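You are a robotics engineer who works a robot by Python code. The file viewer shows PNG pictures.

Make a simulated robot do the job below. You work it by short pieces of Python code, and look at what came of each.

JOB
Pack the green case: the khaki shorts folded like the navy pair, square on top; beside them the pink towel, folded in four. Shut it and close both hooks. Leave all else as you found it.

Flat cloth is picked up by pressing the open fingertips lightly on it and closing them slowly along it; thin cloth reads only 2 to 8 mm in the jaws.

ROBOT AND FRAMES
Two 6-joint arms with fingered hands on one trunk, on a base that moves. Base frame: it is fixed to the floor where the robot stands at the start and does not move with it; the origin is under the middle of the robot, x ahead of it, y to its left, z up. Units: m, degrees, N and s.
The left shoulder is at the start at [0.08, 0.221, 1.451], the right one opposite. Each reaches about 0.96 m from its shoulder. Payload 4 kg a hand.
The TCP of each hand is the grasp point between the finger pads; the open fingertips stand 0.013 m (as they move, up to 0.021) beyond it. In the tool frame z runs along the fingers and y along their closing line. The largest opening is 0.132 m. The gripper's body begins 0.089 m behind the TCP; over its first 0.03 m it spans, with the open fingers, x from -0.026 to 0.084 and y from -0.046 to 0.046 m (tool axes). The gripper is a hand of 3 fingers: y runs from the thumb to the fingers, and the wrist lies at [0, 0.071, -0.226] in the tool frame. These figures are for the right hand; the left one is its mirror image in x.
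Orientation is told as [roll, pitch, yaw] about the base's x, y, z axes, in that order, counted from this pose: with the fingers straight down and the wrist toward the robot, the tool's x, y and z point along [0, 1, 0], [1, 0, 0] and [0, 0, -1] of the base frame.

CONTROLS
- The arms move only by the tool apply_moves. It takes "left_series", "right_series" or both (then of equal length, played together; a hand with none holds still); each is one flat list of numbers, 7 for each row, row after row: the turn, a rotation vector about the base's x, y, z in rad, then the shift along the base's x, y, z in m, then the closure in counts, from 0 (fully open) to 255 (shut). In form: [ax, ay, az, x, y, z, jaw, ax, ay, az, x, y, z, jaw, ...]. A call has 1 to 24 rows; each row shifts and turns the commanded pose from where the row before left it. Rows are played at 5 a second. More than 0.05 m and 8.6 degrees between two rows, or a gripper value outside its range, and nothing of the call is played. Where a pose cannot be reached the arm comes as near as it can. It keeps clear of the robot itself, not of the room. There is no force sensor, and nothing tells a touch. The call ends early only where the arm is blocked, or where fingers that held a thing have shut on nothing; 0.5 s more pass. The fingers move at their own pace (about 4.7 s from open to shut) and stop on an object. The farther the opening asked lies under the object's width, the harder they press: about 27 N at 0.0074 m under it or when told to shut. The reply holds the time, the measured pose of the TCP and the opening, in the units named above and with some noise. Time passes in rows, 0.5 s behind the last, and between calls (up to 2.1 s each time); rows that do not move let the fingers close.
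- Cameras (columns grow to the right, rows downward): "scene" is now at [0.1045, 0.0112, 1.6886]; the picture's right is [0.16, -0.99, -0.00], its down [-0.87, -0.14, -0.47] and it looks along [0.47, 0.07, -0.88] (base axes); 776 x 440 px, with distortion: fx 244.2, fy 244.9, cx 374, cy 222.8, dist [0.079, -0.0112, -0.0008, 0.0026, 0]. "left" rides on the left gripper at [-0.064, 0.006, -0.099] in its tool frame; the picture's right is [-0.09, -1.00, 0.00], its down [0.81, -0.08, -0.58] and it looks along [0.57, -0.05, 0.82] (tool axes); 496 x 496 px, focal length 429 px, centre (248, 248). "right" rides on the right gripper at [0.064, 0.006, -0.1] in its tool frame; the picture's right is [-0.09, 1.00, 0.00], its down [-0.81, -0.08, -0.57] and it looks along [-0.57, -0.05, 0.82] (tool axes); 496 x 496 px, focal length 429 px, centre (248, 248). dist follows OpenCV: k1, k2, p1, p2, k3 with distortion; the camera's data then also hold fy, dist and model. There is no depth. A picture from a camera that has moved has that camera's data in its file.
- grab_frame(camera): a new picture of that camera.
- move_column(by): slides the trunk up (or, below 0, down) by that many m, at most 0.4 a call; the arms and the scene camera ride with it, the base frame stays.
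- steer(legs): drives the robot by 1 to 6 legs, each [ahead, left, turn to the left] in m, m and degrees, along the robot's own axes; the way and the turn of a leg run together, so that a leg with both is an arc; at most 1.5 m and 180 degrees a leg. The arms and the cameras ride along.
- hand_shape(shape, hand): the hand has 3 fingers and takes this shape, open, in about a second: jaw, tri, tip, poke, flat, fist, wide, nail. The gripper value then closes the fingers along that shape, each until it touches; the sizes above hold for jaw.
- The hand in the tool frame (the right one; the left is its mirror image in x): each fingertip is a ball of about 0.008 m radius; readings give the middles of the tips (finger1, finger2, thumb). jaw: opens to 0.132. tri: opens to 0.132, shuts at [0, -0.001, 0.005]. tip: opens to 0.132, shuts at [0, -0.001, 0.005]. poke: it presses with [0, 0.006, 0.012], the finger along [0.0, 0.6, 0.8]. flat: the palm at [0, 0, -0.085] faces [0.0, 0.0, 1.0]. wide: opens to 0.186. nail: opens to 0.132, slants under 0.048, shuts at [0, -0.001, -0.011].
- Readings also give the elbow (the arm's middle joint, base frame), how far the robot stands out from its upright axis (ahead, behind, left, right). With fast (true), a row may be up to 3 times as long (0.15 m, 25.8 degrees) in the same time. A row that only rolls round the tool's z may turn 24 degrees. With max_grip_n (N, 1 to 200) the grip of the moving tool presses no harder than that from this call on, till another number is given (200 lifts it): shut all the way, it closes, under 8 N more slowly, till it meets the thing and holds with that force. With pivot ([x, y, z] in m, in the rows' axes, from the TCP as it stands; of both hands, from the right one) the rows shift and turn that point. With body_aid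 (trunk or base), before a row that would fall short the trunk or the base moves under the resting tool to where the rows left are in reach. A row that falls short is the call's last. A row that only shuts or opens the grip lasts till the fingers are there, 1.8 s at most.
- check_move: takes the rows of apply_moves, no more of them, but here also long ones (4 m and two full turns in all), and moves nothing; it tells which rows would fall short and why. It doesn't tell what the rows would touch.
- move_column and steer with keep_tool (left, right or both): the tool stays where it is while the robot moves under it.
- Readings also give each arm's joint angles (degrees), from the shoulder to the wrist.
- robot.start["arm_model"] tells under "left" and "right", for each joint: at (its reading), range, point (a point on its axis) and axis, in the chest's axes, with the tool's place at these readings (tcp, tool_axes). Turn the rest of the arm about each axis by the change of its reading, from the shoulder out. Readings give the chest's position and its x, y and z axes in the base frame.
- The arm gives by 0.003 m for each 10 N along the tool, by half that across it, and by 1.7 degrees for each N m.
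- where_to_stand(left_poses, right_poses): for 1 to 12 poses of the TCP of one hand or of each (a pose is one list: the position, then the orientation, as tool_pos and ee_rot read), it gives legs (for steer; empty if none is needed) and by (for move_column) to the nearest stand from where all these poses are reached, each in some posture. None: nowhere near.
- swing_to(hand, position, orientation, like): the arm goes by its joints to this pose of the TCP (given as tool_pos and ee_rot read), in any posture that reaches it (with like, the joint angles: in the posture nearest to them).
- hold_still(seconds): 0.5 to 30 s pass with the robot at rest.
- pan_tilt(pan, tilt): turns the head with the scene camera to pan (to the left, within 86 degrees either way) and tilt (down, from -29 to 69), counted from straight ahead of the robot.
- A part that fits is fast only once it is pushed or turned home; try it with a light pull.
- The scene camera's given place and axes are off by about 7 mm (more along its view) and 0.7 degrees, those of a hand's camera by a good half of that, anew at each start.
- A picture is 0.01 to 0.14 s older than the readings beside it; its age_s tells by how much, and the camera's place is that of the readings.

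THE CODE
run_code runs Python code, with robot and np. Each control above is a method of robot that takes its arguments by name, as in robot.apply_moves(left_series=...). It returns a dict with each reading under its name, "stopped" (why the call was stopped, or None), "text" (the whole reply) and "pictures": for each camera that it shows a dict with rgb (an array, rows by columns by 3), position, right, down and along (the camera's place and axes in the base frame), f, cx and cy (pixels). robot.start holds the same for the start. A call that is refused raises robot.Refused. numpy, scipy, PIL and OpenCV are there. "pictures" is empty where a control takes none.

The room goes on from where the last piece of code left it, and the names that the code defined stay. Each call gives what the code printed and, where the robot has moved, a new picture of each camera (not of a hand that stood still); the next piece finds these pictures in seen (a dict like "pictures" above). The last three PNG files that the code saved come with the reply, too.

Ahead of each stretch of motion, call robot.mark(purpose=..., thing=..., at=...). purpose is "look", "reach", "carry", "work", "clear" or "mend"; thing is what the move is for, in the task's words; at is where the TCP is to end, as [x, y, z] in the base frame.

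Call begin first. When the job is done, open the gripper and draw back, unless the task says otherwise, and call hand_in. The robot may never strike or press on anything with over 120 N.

Request:
begin()

```text
The code runs in /workdir/runs/start0.
time: 0.0
left_tool_pos: [0.7282, 0.2211, 0.9368]
left_ee_rot: [0.0, -28.6, 0.0]
left_width: 0.1319
left_shape: jaw
left_fingertips: [[-0.0116, 0.074, 0.005], [0.0119, 0.0737, 0.0054], [-0.0009, -0.0751, 0.0043]]
left_joint angles: [0.0, 36.5, 0.0, 59.6, 0.0, -107.4, 0.0]
left_elbow: [0.334, 0.221, 1.173]
right_tool_pos: [0.669, -0.1379, 0.9358]
right_ee_rot: [0.0, 0.0, 0.0]
right_width: 0.1319
right_shape: jaw
right_fingertips: [[0.0118, 0.0742, 0.0051], [-0.0126, 0.073, 0.0048], [-0.0001, -0.075, 0.0039]]
right_joint angles: [-7.2, 57.8, 0.0, 18.2, 5.1, -115.5, 7.7]
right_elbow: [0.415, -0.179, 1.284]
trunk travel left (down, up): [-0.704, 0.136]
robot x, y, heading: [-0.0019, 0.0019, -0.3]
stands out: [0.81, 0.29, 0.29, 0.3]
chest position: [0.0057, 0.0004, 1.4512]
chest axes: [[1.0, 0.0, -0.0039], [0.0, 1.0, -0.0002], [0.0039, 0.0002, 1.0]]
head pan, tilt: [9.0, 61.5]
at 0 s; pictures: scene, right, left
```

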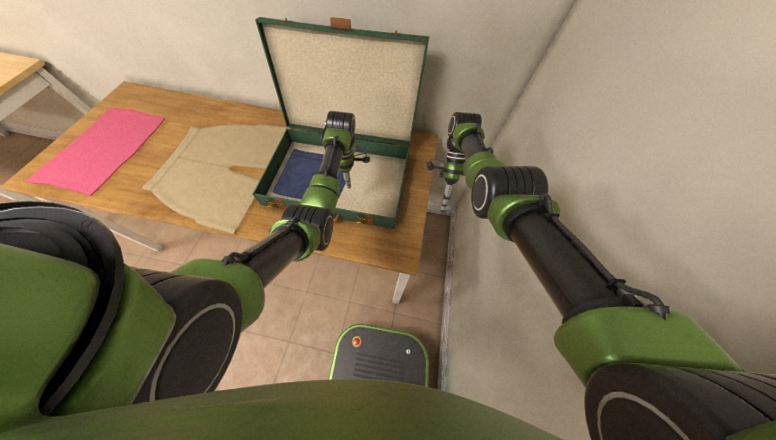

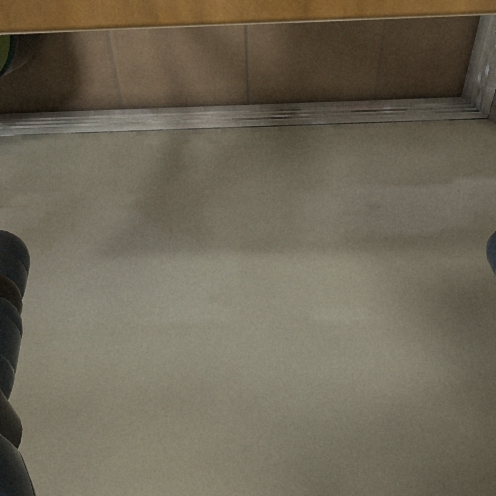

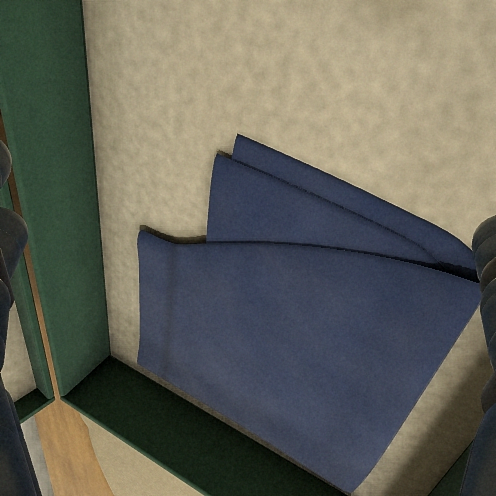

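```python
from PIL import Image
import cv2, os
print(os.getcwd())
print(robot.start.keys())
for k,v in robot.start['pictures'].items():
    print(k, {a:(b if a!='rgb' else b.shape) for a,b in v.items()})
print(robot.start['arm_model'])
def save(p,name,crop=None,s=1):
    im=Image.fromarray(p['rgb'] if isinstance(p,dict) else p)
    if crop: im=im.crop(crop)
    im=im.resize((int(im.width*s),int(im.height*s)),Image.LANCZOS)
    im.save(name)
P0=robot.start['pictures']
save(P0['scene'],'a.png',(0,0,480,300),3)
save(P0['left'],'b.png',None,2)
```

```text
/workdir/runs/start0
dict_keys(['stopped', 'text', 'time', 'left_tool_pos', 'left_ee_rot', 'left_width', 'left_shape', 'left_fingertips', 'left_joint angles', 'left_elbow', 'right_tool_pos', 'right_ee_rot', 'right_width', 'right_shape', 'right_fingertips', 'right_joint angles', 'right_elbow', 'trunk travel left (down, up)', 'robot x, y, heading', 'stands out', 'chest position', 'chest axes', 'head pan, tilt', 'pictures', 'arm_model'])
scene {'position': array([0.1045, 0.0112, 1.6886]), 'right': array([ 1.561e-01, -9.877e-01, -4.000e-04]), 'down': array([-0.8699, -0.1373, -0.4738]), 'along': array([ 0.4679,  0.0743, -0.8806]), 'f': 244.2, 'cx': 374.0, 'cy': 222.8, 'fy': 244.9, 'dist': array([ 0.079 , -0.0112, -0.0008,  0.0026,  0.    ]), 'model': 'radial', 'age_s': 0.089, 'rgb': (440, 776, 3)}
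right {'position': array([ 0.6745, -0.0743,  1.0358]), 'right': array([ 9.956e-01, -9.410e-02, -8.000e-04]), 'down': array([-0.0765, -0.8143,  0.5752]), 'along': array([-0.0548, -0.5727, -0.818 ]), 'f': 429.3, 'cx': 248.0, 'cy': 248.0, 'age_s': 0.082, 'rgb': (496, 496, 3)}
left {'position': array([0.6864, 0.1552, 1.0274]), 'right': array([-0.8749, -0.092 , -0.4755]), 'down': array([-0.3405,  0.815 ,  0.4689]), 'along': array([ 0.3445,  0.5721, -0.7444]), 'f': 429.3, 'cx': 248.0, 'cy': 248.0, 'age_s': 0.103, 'rgb': (496, 496, 3)}
{'left': {'at': [0.0, 36.52, 0.0, 59.64, -0.02, -107.36, 0.01], 'range': [[-107.0, 107.0], [-66.0, 124.0], [0.0, 0.0], [2.0, 147.0], [-164.0, 164.0], [-115.0, 115.0], [-172.0, 172.0]], 'point': [[0.0739, 0.2204, 0.1041], [0.0743, 0.2205, 0.0005], [0.1416, 0.2205, -0.0897], [0.3291, 0.2205, -0.2773], [0.4421, 0.2205, -0.3028], [0.6732, 0.2205, -0.277], [0.6599, 0.2206, -0.3457]], 'axis': [[-0.0039, -0.0002, 1.0], [0.0, -1.0, -0.0002], [0.0, 0.0, 0.0], [0.0, -1.0, -0.0002], [-0.9938, 0.0001, -0.1113], [0.0, -1.0, -0.0006], [0.1903, -0.0006, 0.9817]], 'slides': [False, False, False, False, False, False, False], 'tcp': [0.7208, 0.2207, -0.5085], 'tool_axes': [[-0.0002, 1.0, 0.0006], [0.8744, -0.0002, 0.4852], [0.4852, 0.0006, -0.8744]]}, 'right': {'at': [-7.18, 57.81, 0.0, 18.24, 5.12, -115.51, 7.73], 'range': [[-107.0, 107.0], [-66.0, 124.0], [0.0, 0.0], [2.0, 147.0], [-164.0, 164.0], [-115.0, 115.0], [-172.0, 172.0]], 'point': [[0.0739, -0.2212, 0.104], [0.0743, -0.2212, 0.0004], [0.169, -0.2093, -0.0592], [0.4099, -0.179, -0.166], [0.5064, -0.1668, -0.2288], [0.7306, -0.1386, -0.284], [0.686, -0.1385, -0.3379]], 'axis': [[0.0039, 0.0002, -1.0], [0.125, -0.9922, 0.0002], [0.0, 0.0, 0.0], [0.125, -0.9922, 0.0002], [0.9638, 0.1214, -0.2372], [0.1035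, -0.9909, -0.0864], [-0.6367, 0.0007, -0.7711]], 'slides': [False, False, False, False, False, False, False], 'tcp': [0.6617, -0.1384, -0.5101], 'tool_axes': [[0.0002, 1.0, 0.0008], [1.0, -0.0002, 0.008], [0.008, 0.0008, -1.0]]}}
at 0 s; pictures: a.png, b.png
```

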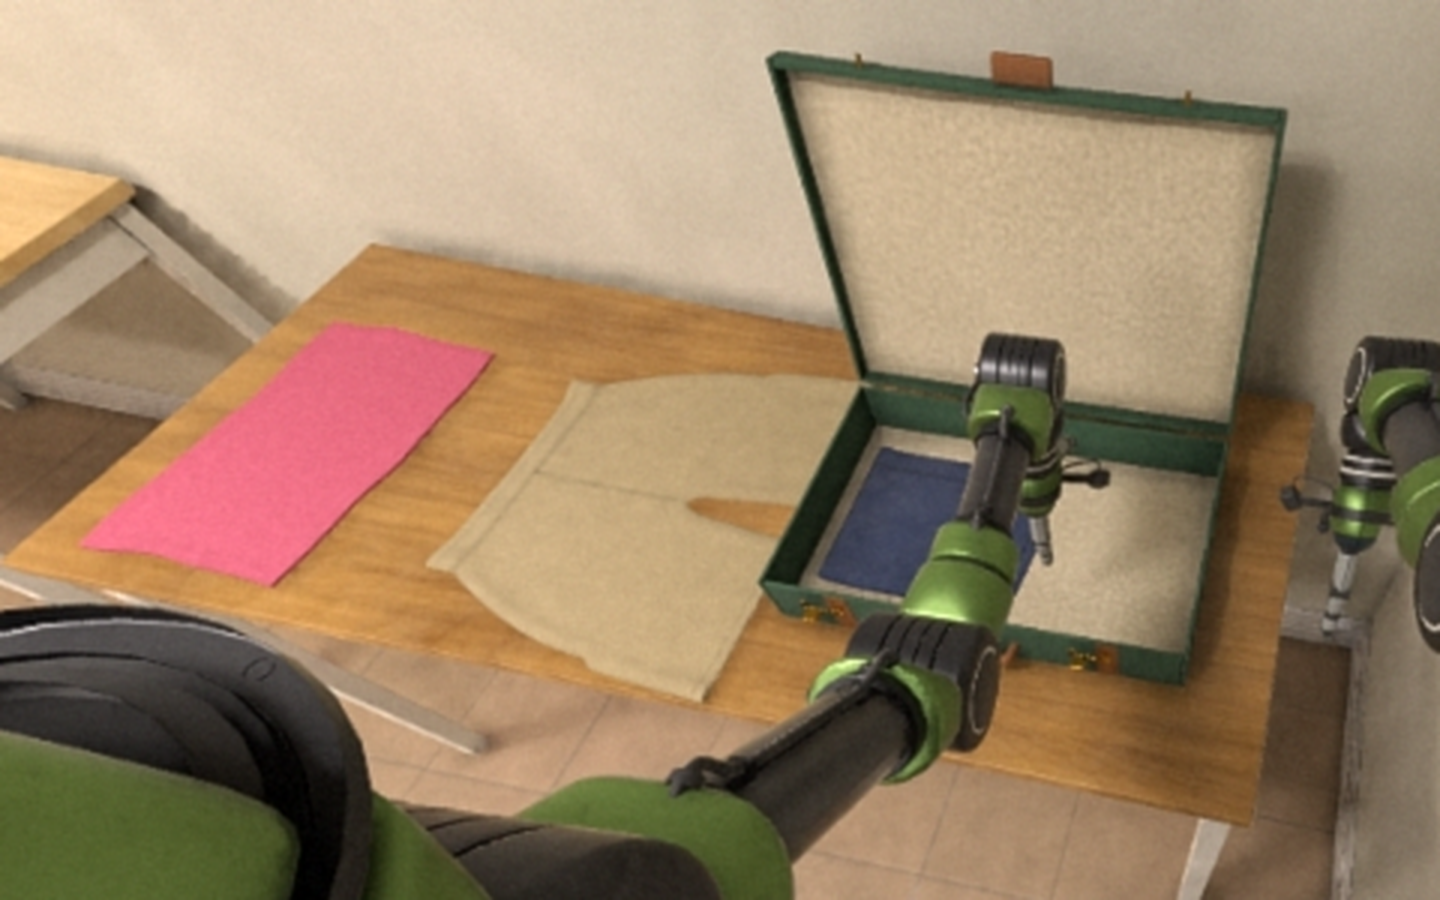

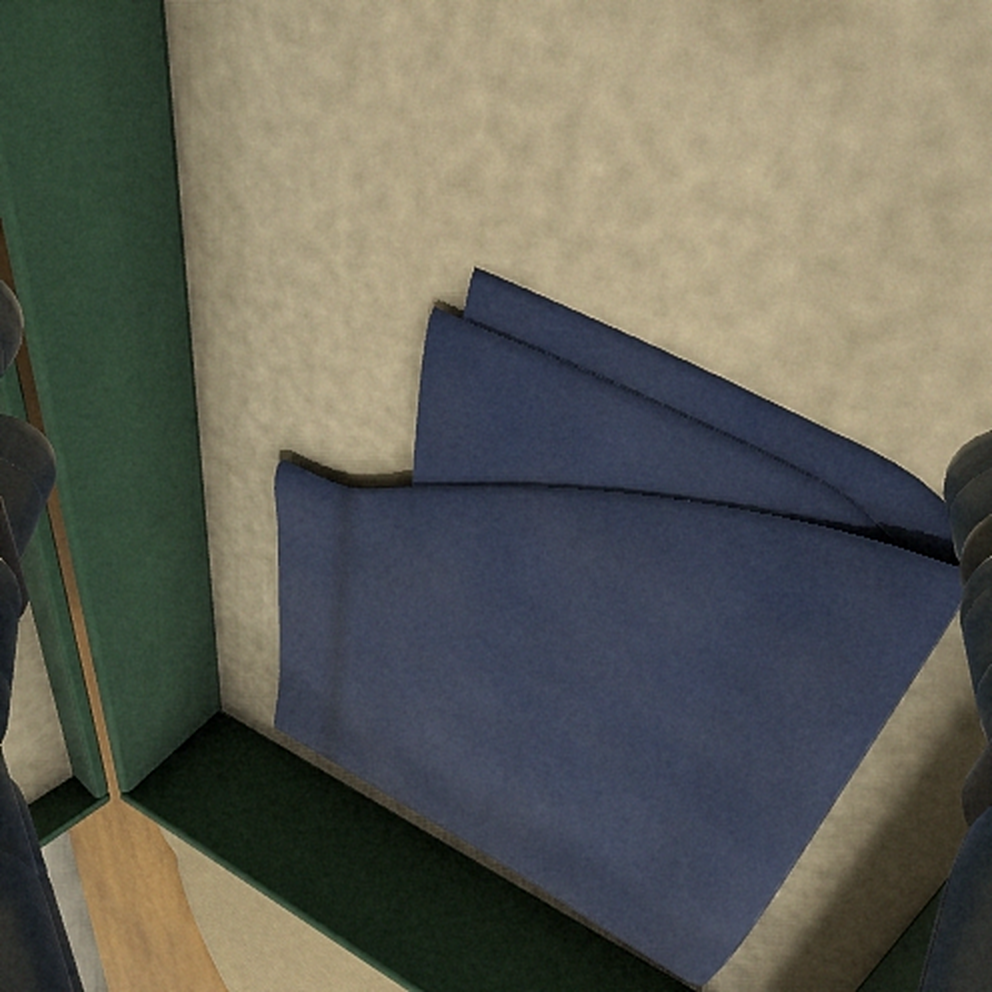

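```python
def ray(p,u,v):
    if 'dist' in p:
        K=np.array([[p['f'],0,p['cx']],[0,p['fy'],p['cy']],[0,0,1]])
        xy=cv2.undistortPointsIter(np.array([[[u,v]]],float),K,np.array(p['dist']),None,None,(cv2.TERM_CRITERIA_COUNT|cv2.TERM_CRITERIA_EPS,50,1e-9))[0,0]
    else:
        xy=((u-p['cx'])/p['f'],(v-p['cy'])/p['f'])
    d=xy[0]*np.array(p['right'])+xy[1]*np.array(p['down'])+np.array(p['along'])
    return np.array(p['position']),d/np.linalg.norm(d)
def onz(p,u,v,z):
    o,d=ray(p,u,v); return o+d*(z-o[2])/d[2]
def proj(p,X):
    X=np.atleast_2d(np.array(X,float))-p['position']
    z=X@p['along']; x=X@p['right']/z; y=X@p['down']/z
    if 'dist' in p:
        k1,k2,p1,p2,k3=p['dist']; r2=x*x+y*y; c=1+k1*r2+k2*r2*r2+k3*r2**3
        x,y=x*c+2*p1*x*y+p2*(r2+2*x*x), y*c+p1*(r2+2*y*y)+2*p2*x*y
        o=np.stack([p['f']*x+p['cx'],p['fy']*y+p['cy']],1)
        o[(r2>5)|(z<=0)]=-1e4
        return o
    o=np.stack([p['f']*x+p['cx'],p['f']*y+p['cy']],1); o[z<=0]=-1e4
    return o
def tri(*obs):
    A=np.zeros((3,3));b=np.zeros(3);R=[]
    for p,u,v in obs:
        o,d=ray(p,u,v);M=np.eye(3)-np.outer(d,d);A+=M;b+=M@o;R.append((o,M))
    X=np.linalg.solve(A,b)
    return X.round(4),[round(float(np.linalg.norm(M@(X-o))),4) for o,M in R]
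def ortho(p,z,xr,yr,res=0.001,name=None,grid=0.05):
    xs=np.arange(xr[1],xr[0],-res); ys=np.arange(yr[1],yr[0],-res)
    X,Y=np.meshgrid(xs,ys,indexing='ij')
    uv=proj(p,np.stack([X.ravel(),Y.ravel(),np.full(X.size,z)],1)).astype(np.float32)
    im=cv2.remap(p['rgb'],uv[:,0].reshape(X.shape),uv[:,1].reshape(X.shape),cv2.INTER_CUBIC)
    im=np.ascontiguousarray(im)
    if grid:
        ov=im.copy()
        for x in np.arange(np.ceil(xr[0]/grid)*grid,xr[1],grid):
            r=int(round((xr[1]-x)/res)); cv2.line(ov,(0,r),(im.shape[1],r),(0,255,255),1)
        for y in np.arange(np.ceil(yr[0]/grid)*grid,yr[1],grid):
            c=int(round((yr[1]-y)/res)); cv2.line(ov,(c,0),(c,im.shape[0]),(0,255,255),1)
        im=cv2.addWeighted(ov,0.25,im,0.75,0)
        for x in np.arange(np.ceil(xr[0]/grid)*grid,xr[1],grid):
            r=int(round((xr[1]-x)/res)); cv2.putText(im,'%.2f'%x,(2,r+4),0,0.4,(255,255,255),1)
        for y in np.arange(np.ceil(yr[0]/grid)*grid,yr[1],grid):
            c=int(round((yr[1]-y)/res)); cv2.putText(im,'%.2f'%y,(c-14,12),0,0.4,(255,255,255),1)
    if name: Image.fromarray(im).save(name)
    return im
S=P0['scene'];L=P0['left']
print(tri((S,874/3,427/3),(L,110,356)))
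print(tri((S,863/3,388/3),(L,60,400)))
print(tri((S,884/3,447/3),(L,137,364)))
print(tri((S,819/3,575/3),(L,351,494)))
for z in (0.72,0.75,0.78):
    print(z,[onz(S,u/3,v/3,z).round(3) for u,v in [(371,243),(1314,405),(1251,820),(3,560)]])
```

```text
(array([0.9638, 0.5659, 0.7879]), [0.0029, 0.0029])
(array([0.9647, 0.5609, 0.8635]), [0.0054, 0.0054])
(array([0.907 , 0.526 , 0.8051]), [0.0039, 0.0039])
(array([0.6623, 0.5497, 0.7978]), [0.0009, 0.0009])
0.72 [array([1.322, 1.704, 0.72 ]), array([ 1.21 , -0.167,  0.72 ]), array([ 0.418, -0.114,  0.72 ]), array([0.539, 1.745, 0.72 ])]
0.75 [array([1.285, 1.652, 0.75 ]), array([ 1.176, -0.162,  0.75 ]), array([ 0.409, -0.11 ,  0.75 ]), array([0.525, 1.691, 0.75 ])]
0.78 [array([1.247, 1.599, 0.78 ]), array([ 1.142, -0.156,  0.78 ]), array([ 0.399, -0.106,  0.78 ]), array([0.512, 1.638, 0.78 ])]
at 0 s; pictures: none, as the robot has not moved
```

```python
ortho(S,0.785,(0.3,1.3),(-0.25,1.75),0.00125,'a.png',0.1)
ortho(L,0.797,(0.55,1.05),(0.15,0.7),0.0006,'b.png',0.05);
```

```text
at 0 s; pictures: a.png, b.png
```

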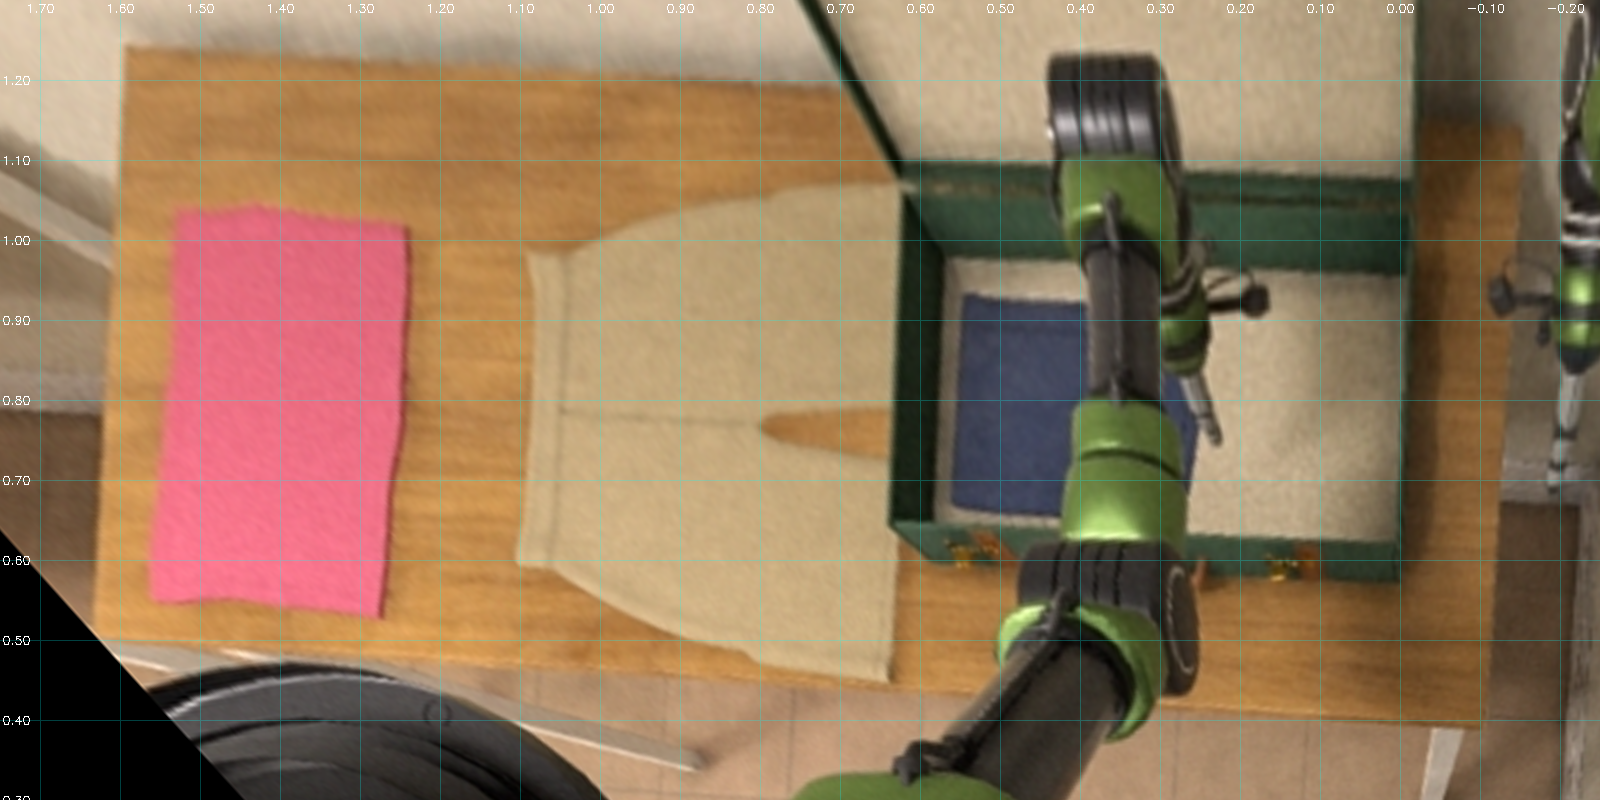

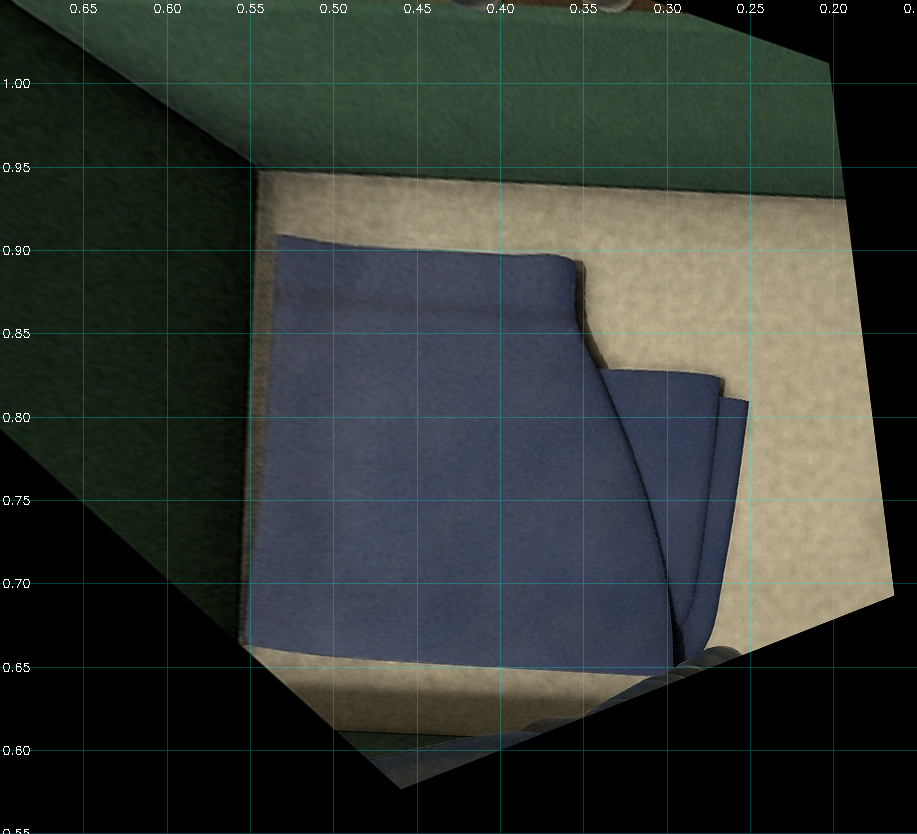

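```python
from scipy.spatial.transform import Rotation as Rot
from scipy.optimize import least_squares
AM=robot.start['arm_model']
R0=np.array([[0,1,0],[1,0,0],[0,0,-1.]]).T
def Rrpy(rpy): return Rot.from_euler('xyz',rpy,degrees=True).as_matrix()@R0
def rpyR(R): return Rot.from_matrix(R@R0.T).as_euler('xyz',degrees=True)
def rodr(a,t):
    K=np.array([[0,-a[2],a[1]],[a[2],0,-a[0]],[-a[1],a[0],0]]);return np.eye(3)+np.sin(t)*K+(1-np.cos(t))*K@K
IDX=[0,1,3,4,5,6]
def fk(h,q):
    m=AM[h];R=np.eye(3);t=np.zeros(3);pts=[];axs=[]
    for i in IDX:
        a=np.array(m['axis'][i]);a=a/np.linalg.norm(a);p=np.array(m['point'][i])
        pts.append(R@p+t);axs.append(R@a)
        Ri=rodr(a,np.radians(q[i]-m['at'][i]))
        t=R@(p-Ri@p)+t;R=R@Ri
    return R@np.array(m['tcp'])+t,R@np.array(m['tool_axes']).T,np.array(pts),np.array(axs)
def ik(h,p,R,q0,it=60):
    m=AM[h];q=np.array(q0,float);lo=np.array([r[0] for r in m['range']]);hi=np.array([r[1] for r in m['range']])
    for k in range(it):
        P,Q,pts,axs=fk(h,q)
        e=np.r_[p-P,0.3*Rot.from_matrix(R@Q.T).as_rotvec()]
        if np.linalg.norm(e)<2e-4:break
        J=np.r_[np.cross(axs,P-pts).T,0.3*axs.T]
        dq=J.T@np.linalg.solve(J@J.T+1e-4*np.eye(6),e)
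        dq*=min(1,0.4/np.abs(dq).max())
        q[IDX]+=np.degrees(dq);q=np.clip(q,lo,hi)
    return q,np.linalg.norm(e)
def chest(bx,by,hd,cz):
    Rb=Rot.from_euler('z',hd,degrees=True).as_matrix()
    return np.array([bx,by,cz-0.003])+Rb@np.array([0.009,0,0]),Rb@np.array(robot.start['chest axes']).T
def ikw(h,p,rpy,st,q0=None,all_=False):
    c,Rc=chest(*st);R=Rrpy(rpy) if np.ndim(rpy)==1 else rpy
    seeds=[q0] if q0 is not None else [[0,30,0,60,a,b,c_] for a,b,c_ in [(0,-100,0),(0,-60,90),(0,-60,-90),(60,-60,60),(-60,-60,-60),(60,-60,-120),(-60,-60,120),(0,-30,160),(0,-30,-160),(90,60,0),(-90,60,0),(150,80,0),(-150,80,0)]]
    out=[]
    for s in seeds:
        q,e=ik(h,Rc.T@(np.array(p)-c),Rc.T@R,s)
        if q0 is not None: return q,e
        if e<1e-3 and not any(np.abs(q-o).max()<3 for o in out): out.append(q)
    return out
print(ikw('left',[0.7282,0.2211,0.9368],[0,-28.6,0],(0,0,0,1.451)))
for nm,(u,v),z in [('wall floor',(441,380),0),('wall floor',(448,215),0),('base fl',(345,326),0.25),('base fr',(420,328),0.25),('base l',(331,378),0.25),('base r',(429,378),0.25),('leg r',(397,303),0),('leg l',(160,249),0),('backwall',(435,212),0)]:
    print(nm,onz(S,u,v,z).round(3))
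save(S,'a.png',(240,170,420,240),8)
```

```text
[array([ 5.78355747e-02,  3.67504813e+01,  0.00000000e+00,  5.92967064e+01,
       -9.56617097e-03, -1.07446908e+02, -5.69698718e-02])]
wall floor [ 0.06 -0.38  0.  ]
wall floor [ 1.162 -0.414  0.   ]
base fl [0.221 0.189 0.25 ]
base fr [ 0.276 -0.21   0.25 ]
base l [-0.012  0.207  0.25 ]
base r [ 0.064 -0.265  0.25 ]
leg r [ 0.431 -0.09   0.   ]
leg l [0.554 1.628 0.   ]
backwall [ 1.174 -0.312  0.   ]
at 0 s; pictures: a.png
```

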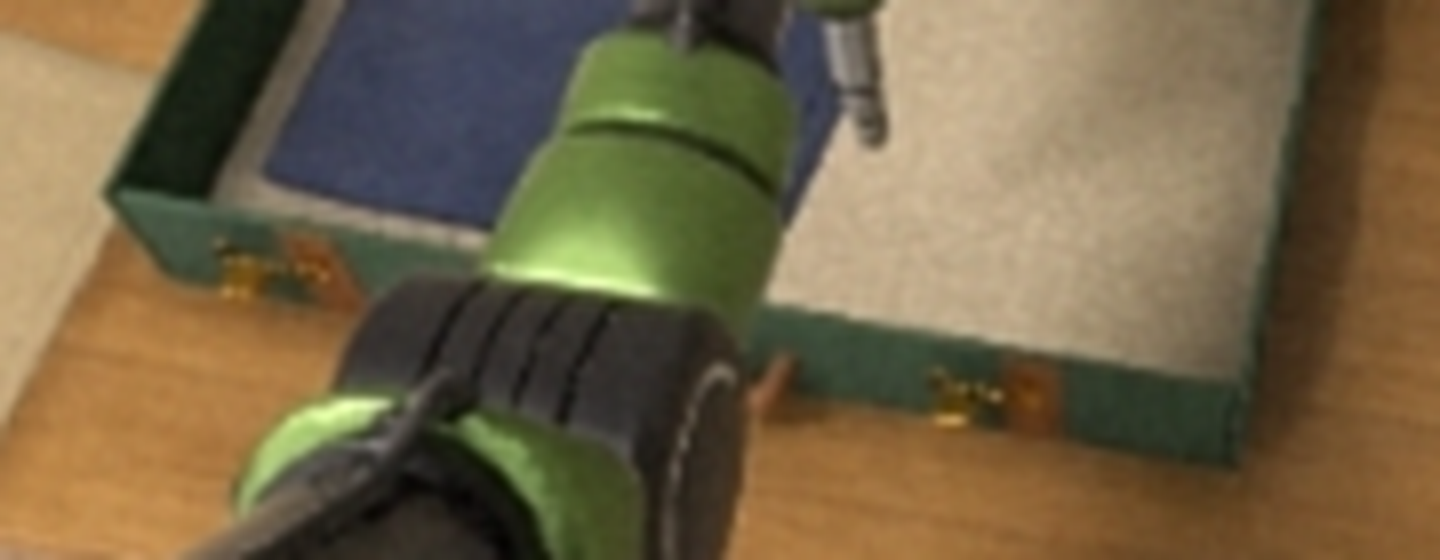

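```python
np.set_printoptions(precision=3,suppress=True,linewidth=170)
def fmt(qs): return [list(np.round(q[IDX]).astype(int)) for q in qs]
for st in [(0.24,0.88,-3,1.45),(0.24,0.88,-3,1.33),(0.24,0.88,-3,1.25)]:
  print(st)
  for h,p in [('right',(1.04,0.67,0.80)),('right',(0.47,0.66,0.80)),('left',(0.96,1.06,0.8)),('left',(0.61,1.07,0.8))]:
    for yaw in (0,45,90,135):
        y=yaw if h=='right' else -yaw
        print('  ',h,p,y,[[int(a) for a in q] for q in fmt(ikw(h,p,[0,0,y-3],st))])
```

```text
(0.24, 0.88, -3, 1.45)
   right (1.04, 0.67, 0.8) 0 []
   right (1.04, 0.67, 0.8) 45 []
   right (1.04, 0.67, 0.8) 90 []
   right (1.04, 0.67, 0.8) 135 []
   right (0.47, 0.66, 0.8) 0 []
   right (0.47, 0.66, 0.8) 45 []
   right (0.47, 0.66, 0.8) 90 [[-28, -30, 113, -35, -102, -64], [-28, -30, 113, 145, 102, 116]]
   right (0.47, 0.66, 0.8) 135 [[-30, -38, 117, -41, -72, -94], [-30, -38, 117, 139, 72, 86]]
   left (0.96, 1.06, 0.8) 0 []
   left (0.96, 1.06, 0.8) -45 []
   left (0.96, 1.06, 0.8) -90 []
   left (0.96, 1.06, 0.8) -135 [[-5, 42, 26, -42, -48, -106], [-5, 42, 26, 138, 48, 74]]
   left (0.61, 1.07, 0.8) 0 []
   left (0.61, 1.07, 0.8) -45 []
   left (0.61, 1.07, 0.8) -90 [[-17, -14, 102, -39, -99, -76], [-17, -14, 102, 141, 99, 104]]
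   left (0.61, 1.07, 0.8) -135 [[-15, -22, 108, -37, -68, -111], [-15, -22, 108, 143, 68, 69]]
(0.24, 0.88, -3, 1.33)
   right (1.04, 0.67, 0.8) 0 []
   right (1.04, 0.67, 0.8) 45 []
   right (1.04, 0.67, 0.8) 90 []
   right (1.04, 0.67, 0.8) 135 []
   right (0.47, 0.66, 0.8) 0 []
   right (0.47, 0.66, 0.8) 45 []
   right (0.47, 0.66, 0.8) 90 []
   right (0.47, 0.66, 0.8) 135 [[-31, -41, 139, -39, -86, -106], [-30, -41, 138, 141, 86, 74]]
   left (0.96, 1.06, 0.8) 0 []
   left (0.96, 1.06, 0.8) -45 []
   left (0.96, 1.06, 0.8) -90 [[-7, 45, 41, -40, -91, -82], [-7, 45, 40, 140, 91, 98]]
   left (0.96, 1.06, 0.8) -135 [[-5, 33, 63, -32, -70, -125], [-5, 33, 62, 148, 70, 54]]
   left (0.61, 1.07, 0.8) 0 []
   left (0.61, 1.07, 0.8) -45 []
   left (0.61, 1.07, 0.8) -90 [[-17, -13, 122, -43, -115, -90], [-17, -13, 122, 137, 115, 90]]
   left (0.61, 1.07, 0.8) -135 [[-15, -22, 128, -34, -85, -123], [-15, -22, 128, 146, 85, 57]]
(0.24, 0.88, -3, 1.25)
   right (1.04, 0.67, 0.8) 0 []
   right (1.04, 0.67, 0.8) 45 []
   right (1.04, 0.67, 0.8) 90 []
   right (1.04, 0.67, 0.8) 135 [[-9, 62, 20, -36, -62, -115], [-9, 62, 20, 144, 62, 65]]
   right (0.47, 0.66, 0.8) 0 []
   right (0.47, 0.66, 0.8) 45 []
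   right (0.47, 0.66, 0.8) 90 []
   right (0.47, 0.66, 0.8) 135 []
   left (0.96, 1.06, 0.8) 0 []
   left (0.96, 1.06, 0.8) -45 []
   left (0.96, 1.06, 0.8) -90 [[-7, 44, 56, -41, -102, -91], [-7, 44, 56, 139, 102, 89]]
   left (0.96, 1.06, 0.8) -135 [[-5, 34, 74, -30, -81, -132], [-5, 34, 74, 150, 81, 48]]
   left (0.61, 1.07, 0.8) 0 []
   left (0.61, 1.07, 0.8) -45 []
   left (0.61, 1.07, 0.8) -90 []
   left (0.61, 1.07, 0.8) -135 [[-15, -17, 139, -34, -98, -132], [-15, -17, 139, 146, 97, 48]]
at 0 s; pictures: none, as the robot has not moved
```

```python
import time
def reachmap(yaw,cz,pitch=0,dy=0,z=0.80,h='right'):
    s='';q=None
    R=Rot.from_euler('y',pitch,degrees=True).as_matrix()@Rrpy([0,0,yaw])
    for x in np.arange(0.2,0.96,0.05):
        p=(x,-0.221+dy,z);ok=False
        if q is not None:
            q2,e=ikw(h,p,R,(0,0,0,cz),q)
            ok=e<1e-3
        if not ok:
            for sd in ([0,20,0,60,-30*np.sign(yaw),-80,-yaw*0.9],):
                q2,e=ikw(h,p,R,(0,0,0,cz),sd); ok=e<1e-3
        if ok:q=q2
        s+='  #  ' if ok else '  .  '
    return s
print(' '*10+''.join('%.2f '%x for x in np.arange(0.2,0.96,0.05)))
for yaw in (0,45,-45,90,-90,135,-135,160,-160):
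    for cz in (1.58,1.48,1.38,1.28,1.18):
        print('%4d %.2f '%(yaw,cz)+reachmap(yaw,cz))
```

```text
0.20 0.25 0.30 0.35 0.40 0.45 0.50 0.55 0.60 0.65 0.70 0.75 0.80 0.85 0.90 0.95 
   0 1.58   #    #    #    #    #    #    .    .    .    .    .    .    .    .    .    .  
   0 1.48   .    .    .    .    .    .    .    #    .    .    .    .    .    .    .    .  
   0 1.38   .    .    .    .    .    .    .    .    .    .    .    .    .    .    .    .  
   0 1.28   .    .    .    .    .    .    .    .    .    .    .    .    .    .    .    .  
   0 1.18   .    .    .    .    .    .    .    .    .    .    .    .    .    .    .    .  
  45 1.58   #    #    #    #    #    #    .    .    .    .    .    .    .    .    .    .  
  45 1.48   #    #    .    .    #    #    #    #    .    .    .    .    .    .    .    .  
  45 1.38   .    .    .    .    .    .    .    .    .    #    .    .    .    .    .    .  
  45 1.28   .    .    .    .    .    .    .    .    .    .    #    .    .    .    .    .  
  45 1.18   .    .    .    .    .    .    .    .    .    .    .    .    .    .    .    .  
 -45 1.58   #    #    #    #    #    #    .    .    .    .    .    .    .    .    .    .  
 -45 1.48   #    #    .    .    #    #    #    #    .    .    .    .    .    .    .    .  
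 -45 1.38   .    .    .    .    .    .    .    .    .    #    .    .    .    .    .    .  
 -45 1.28   .    .    .    .    .    .    .    .    .    .    #    .    .    .    .    .  
 -45 1.18   .    .    .    .    .    .    .    .    .    .    .    .    .    .    .    .  
  90 1.58   #    #    #    #    #    #    #    .    .    .    .    .    .    .    .    .  
  90 1.48   #    #    #    #    #    #    #    #    #    .    .    .    .    .    .    .  
  90 1.38   #    #    #    #    #    #    #    #    #    #    #    .    .    .    .    .  
  90 1.28   .    .    .    .    .    .    .    #    #    #    #    #    .    .    .    .  
  90 1.18   .    .    .    .    .    .    .    .    .    .    #    #    .    .    .    .  
 -90 1.58   #    #    #    #    #    #    #    .    .    .    .    .    .    .    .    .  
 -90 1.48   #    #    #    #    #    #    #    #    #    .    .    .    .    .    .    .  
 -90 1.38   #    #    #    #    #    #    #    #    #    #    #    .    .    .    .    .  
 -90 1.28   .    .    .    .    .    .    .    #    #    #    #    #    .    .    .    .  
 -90 1.18   .    .    .    .    .    .    .    .    .    .    #    #    .    .    .    .  
 135 1.58   #    #    #    #    #    #    #    #    .    .    .    .    .    .    .    .  
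 135 1.48   #    #    #    #    #    #    #    #    #    #    .    .    .    .    .    .  
 135 1.38   #    #    #    #    #    #    #    #    #    #    #    #    .    .    .    .  
 135 1.28   .    #    #    #    #    #    #    #    #    #    #    #    #    .    .    .  
 135 1.18   .    .    .    .    #    #    #    #    #    #    #    #    #    .    .    .  
-135 1.58   #    #    #    #    #    #    #    #    .    .    .    .    .    .    .    .  
-135 1.48   #    #    #    #    #    #    #    #    #    #    .    .    .    .    .    .  
-135 1.38   #    #    #    #    #    #    #    #    #    #    #    #    .    .    .    .  
-135 1.28   .    #    #    #    #    #    #    #    #    #    #    #    #    .    .    .  
-135 1.18   .    .    .    .    #    #    #    #    #    #    #    #    #    .    .    .  
 160 1.58   #    #    #    #    #    #    #    #    #    .    .    .    .    .    .    .  
 160 1.48   #    #    #    #    #    #    #    #    #    #    #    .    .    .    .    .  
 160 1.38   #    #    #    #    #    #    #    #    #    #    #    #    .    .    .    .  
 160 1.28   .    .    #    #    #    #    #    #    #    #    #    #    #    .    .    .  
 160 1.18   .    .    .    .    #    #    #    #    #    #    #    #    #    #    .    .  
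-160 1.58   #    #    #    #    #    #    #    #    #    .    .    .    .    .    .    .  
-160 1.48   #    #    #    #    #    #    #    #    #    #    #    .    .    .    .    .  
-160 1.38   #    #    #    #    #    #    #    #    #    #    #    #    .    .    .    .  
-160 1.28   .    .    #    #    #    #    #    #    #    #    #    #    #    .    .    .  
-160 1.18   .    .    .    .    #    #    #    #    #    #    #    #    #    #    .    .
at 0 s; pictures: none, as the robot has not moved
```

```python
robot.mark(purpose='look',thing='floor on the way to the khaki shorts',at=[0.728,0.221,0.937])
r=robot.pan_tilt(pan=50,tilt=55)
print(r['text'])
S1=robot.grab_frame(camera='scene')['pictures']['scene']
save(S1,'a.png',None,2)
```

```text
time: 1.5
left_tool_pos: [0.7286, 0.2212, 0.9367]
left_ee_rot: [0.0, -28.5, 0.0]
left_width: 0.1319
left_shape: jaw
left_fingertips: [[-0.0116, 0.074, 0.005], [0.0119, 0.0737, 0.0054], [-0.0009, -0.0751, 0.0043]]
left_joint angles: [0.0, 36.6, 0.0, 59.4, 0.0, -107.3, 0.0]
left_elbow: [0.334, 0.221, 1.173]
right_tool_pos: [0.6693, -0.1379, 0.9356]
right_ee_rot: [0.0, 0.1, 0.0]
right_width: 0.1319
right_shape: jaw
right_fingertips: [[0.0118, 0.0742, 0.0051], [-0.0126, 0.073, 0.0048], [-0.0001, -0.075, 0.0039]]
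right_joint angles: [-7.2, 58.7, 0.0, 16.4, 5.1, -114.6, 7.6]
right_elbow: [0.417, -0.178, 1.289]
trunk travel left (down, up): [-0.704, 0.136]
robot x, y, heading: [-0.0019, 0.0019, -0.3]
stands out: [0.81, 0.29, 0.29, 0.3]
chest position: [0.0057, 0.0004, 1.4512]
chest axes: [[1.0, 0.0, -0.0039], [0.0, 1.0, -0.0003], [0.0039, 0.0003, 1.0]]
head pan, tilt: [49.9, 55.0]
at 1 s; pictures: scene, a.png
```

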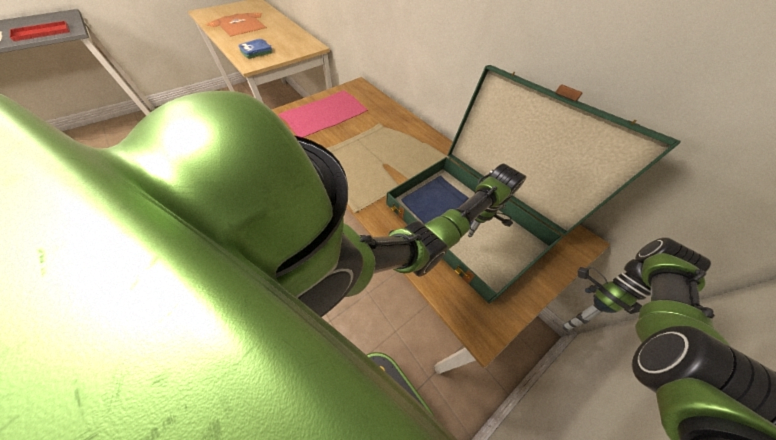

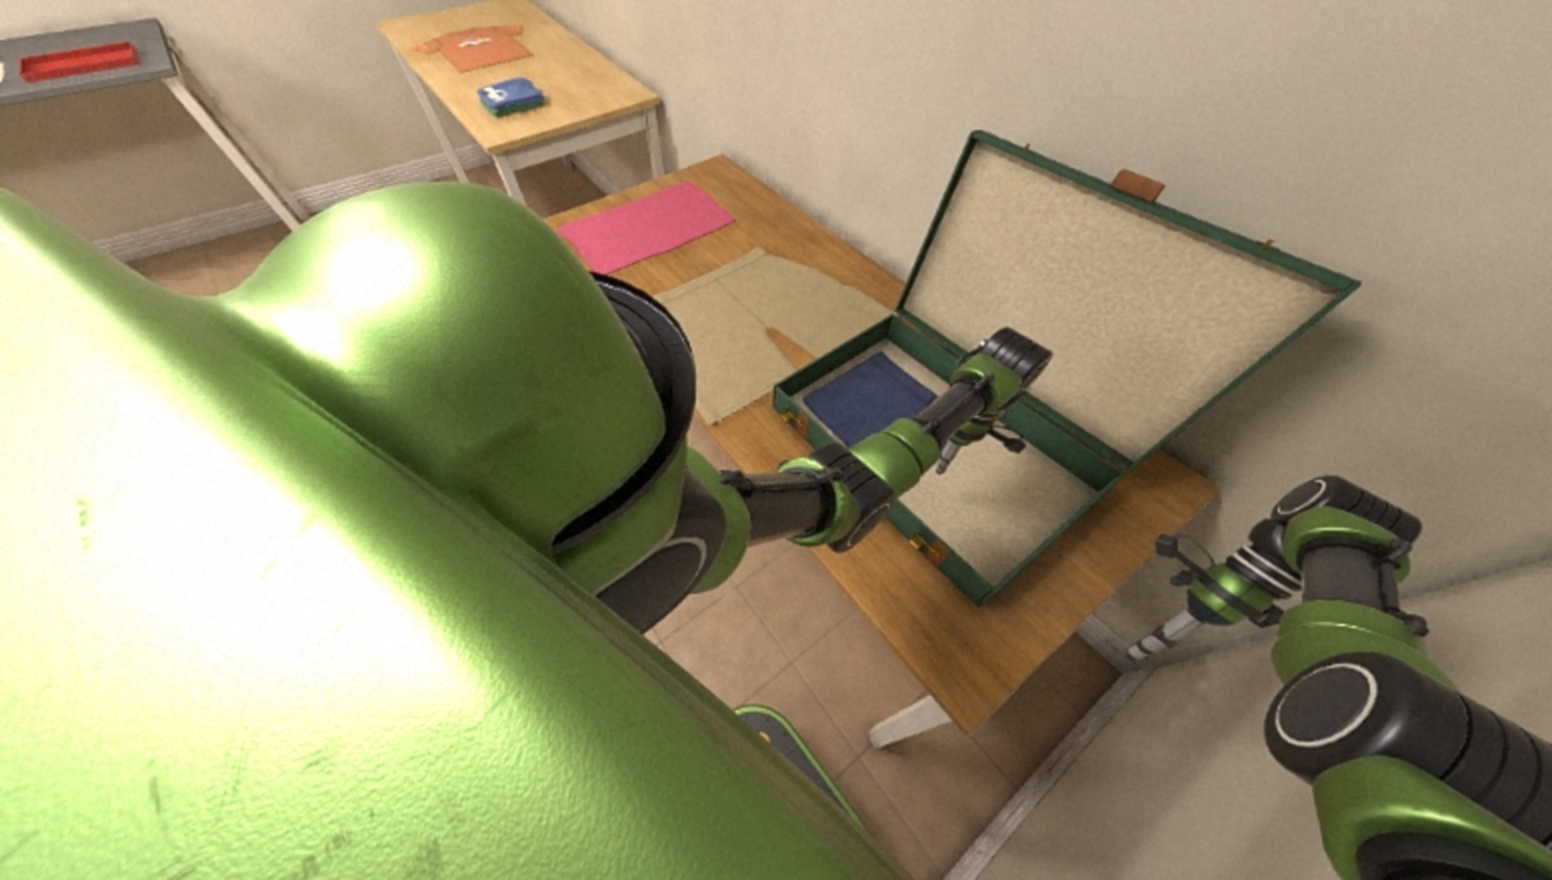

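```python
LOG=[]
def brief(r):
    global ST
    ST=r
    print('t',r['time'],'stopped',r['stopped'],'base',r['robot x, y, heading'],'chest',r['chest position'])
    for h in ('left','right'):
        print(' ',h,r[h+'_tool_pos'],r[h+'_ee_rot'],'w',r[h+'_width'],'q',r[h+'_joint angles'])
def snap(tag,cams=('scene','left','right')):
    d={}
    for c in cams:
        g=robot.grab_frame(camera=c); d[c]=g['pictures'][c]
    PICS[tag]=d
    return d
PICS={'0':P0,'1':{'scene':S1}}
robot.mark(purpose='reach',thing='khaki shorts',at=[0.73,0.96,0.937])
robot.pan_tilt(pan=0,tilt=65)
r=robot.steer(legs=[[0.0,0.74,0]])
brief(r)
d=snap('2')
```

```text
t 7.4 stopped None base [-0.0023, 0.7376, 1.0] chest [0.0004, 0.735, 1.4512]
  left [0.7192, 0.9673, 0.9371] [0.0, -28.5, 0.9] w 0.1319 q [0.0, 36.5, 0.0, 59.7, 0.0, -107.4, 0.0]
  right [0.666, 0.6073, 0.9354] [0.0, 0.1, 0.9] w 0.1319 q [-7.2, 58.9, 0.0, 15.8, 5.1, -114.3, 7.6]
at 7 s; pictures: scene, right, left
```

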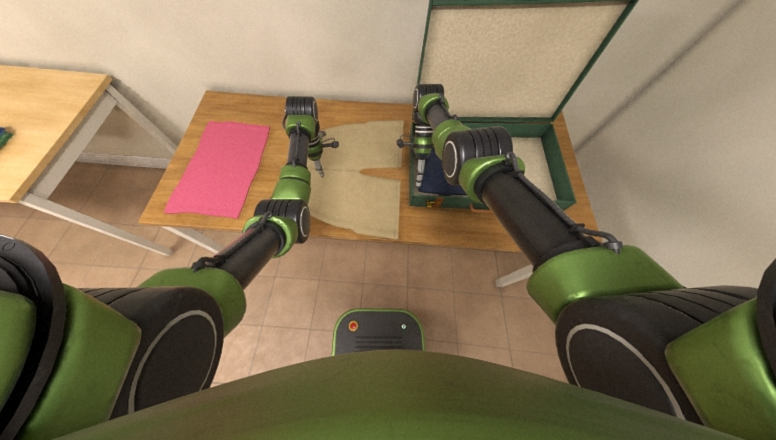

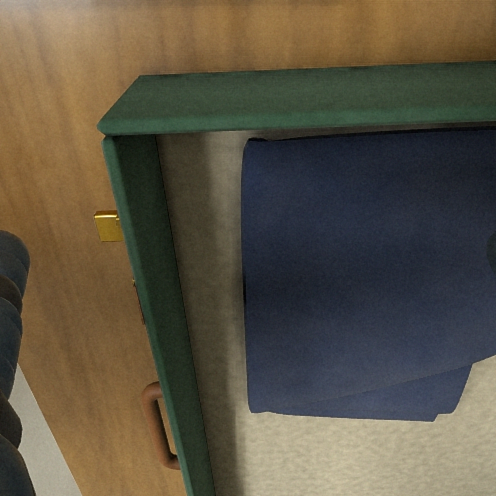

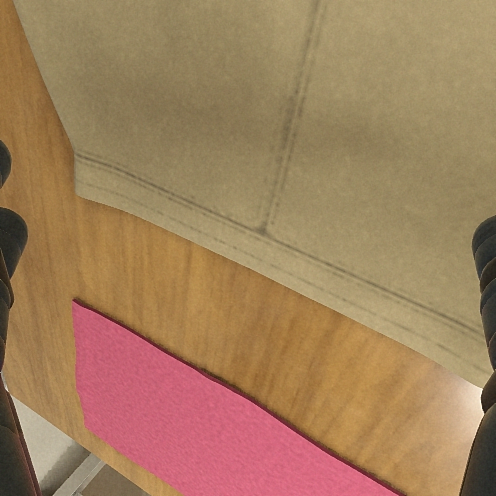

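```python
d=PICS['2']
save(d['right'],'a.png',None,2)
save(d['scene'],'b.png',(120,0,660,300),3)
ortho(d['scene'],0.785,(0.3,1.3),(-0.25,1.75),0.00125,'c.png',0.1);
```

```text
at 7 s; pictures: a.png, b.png, c.png
```

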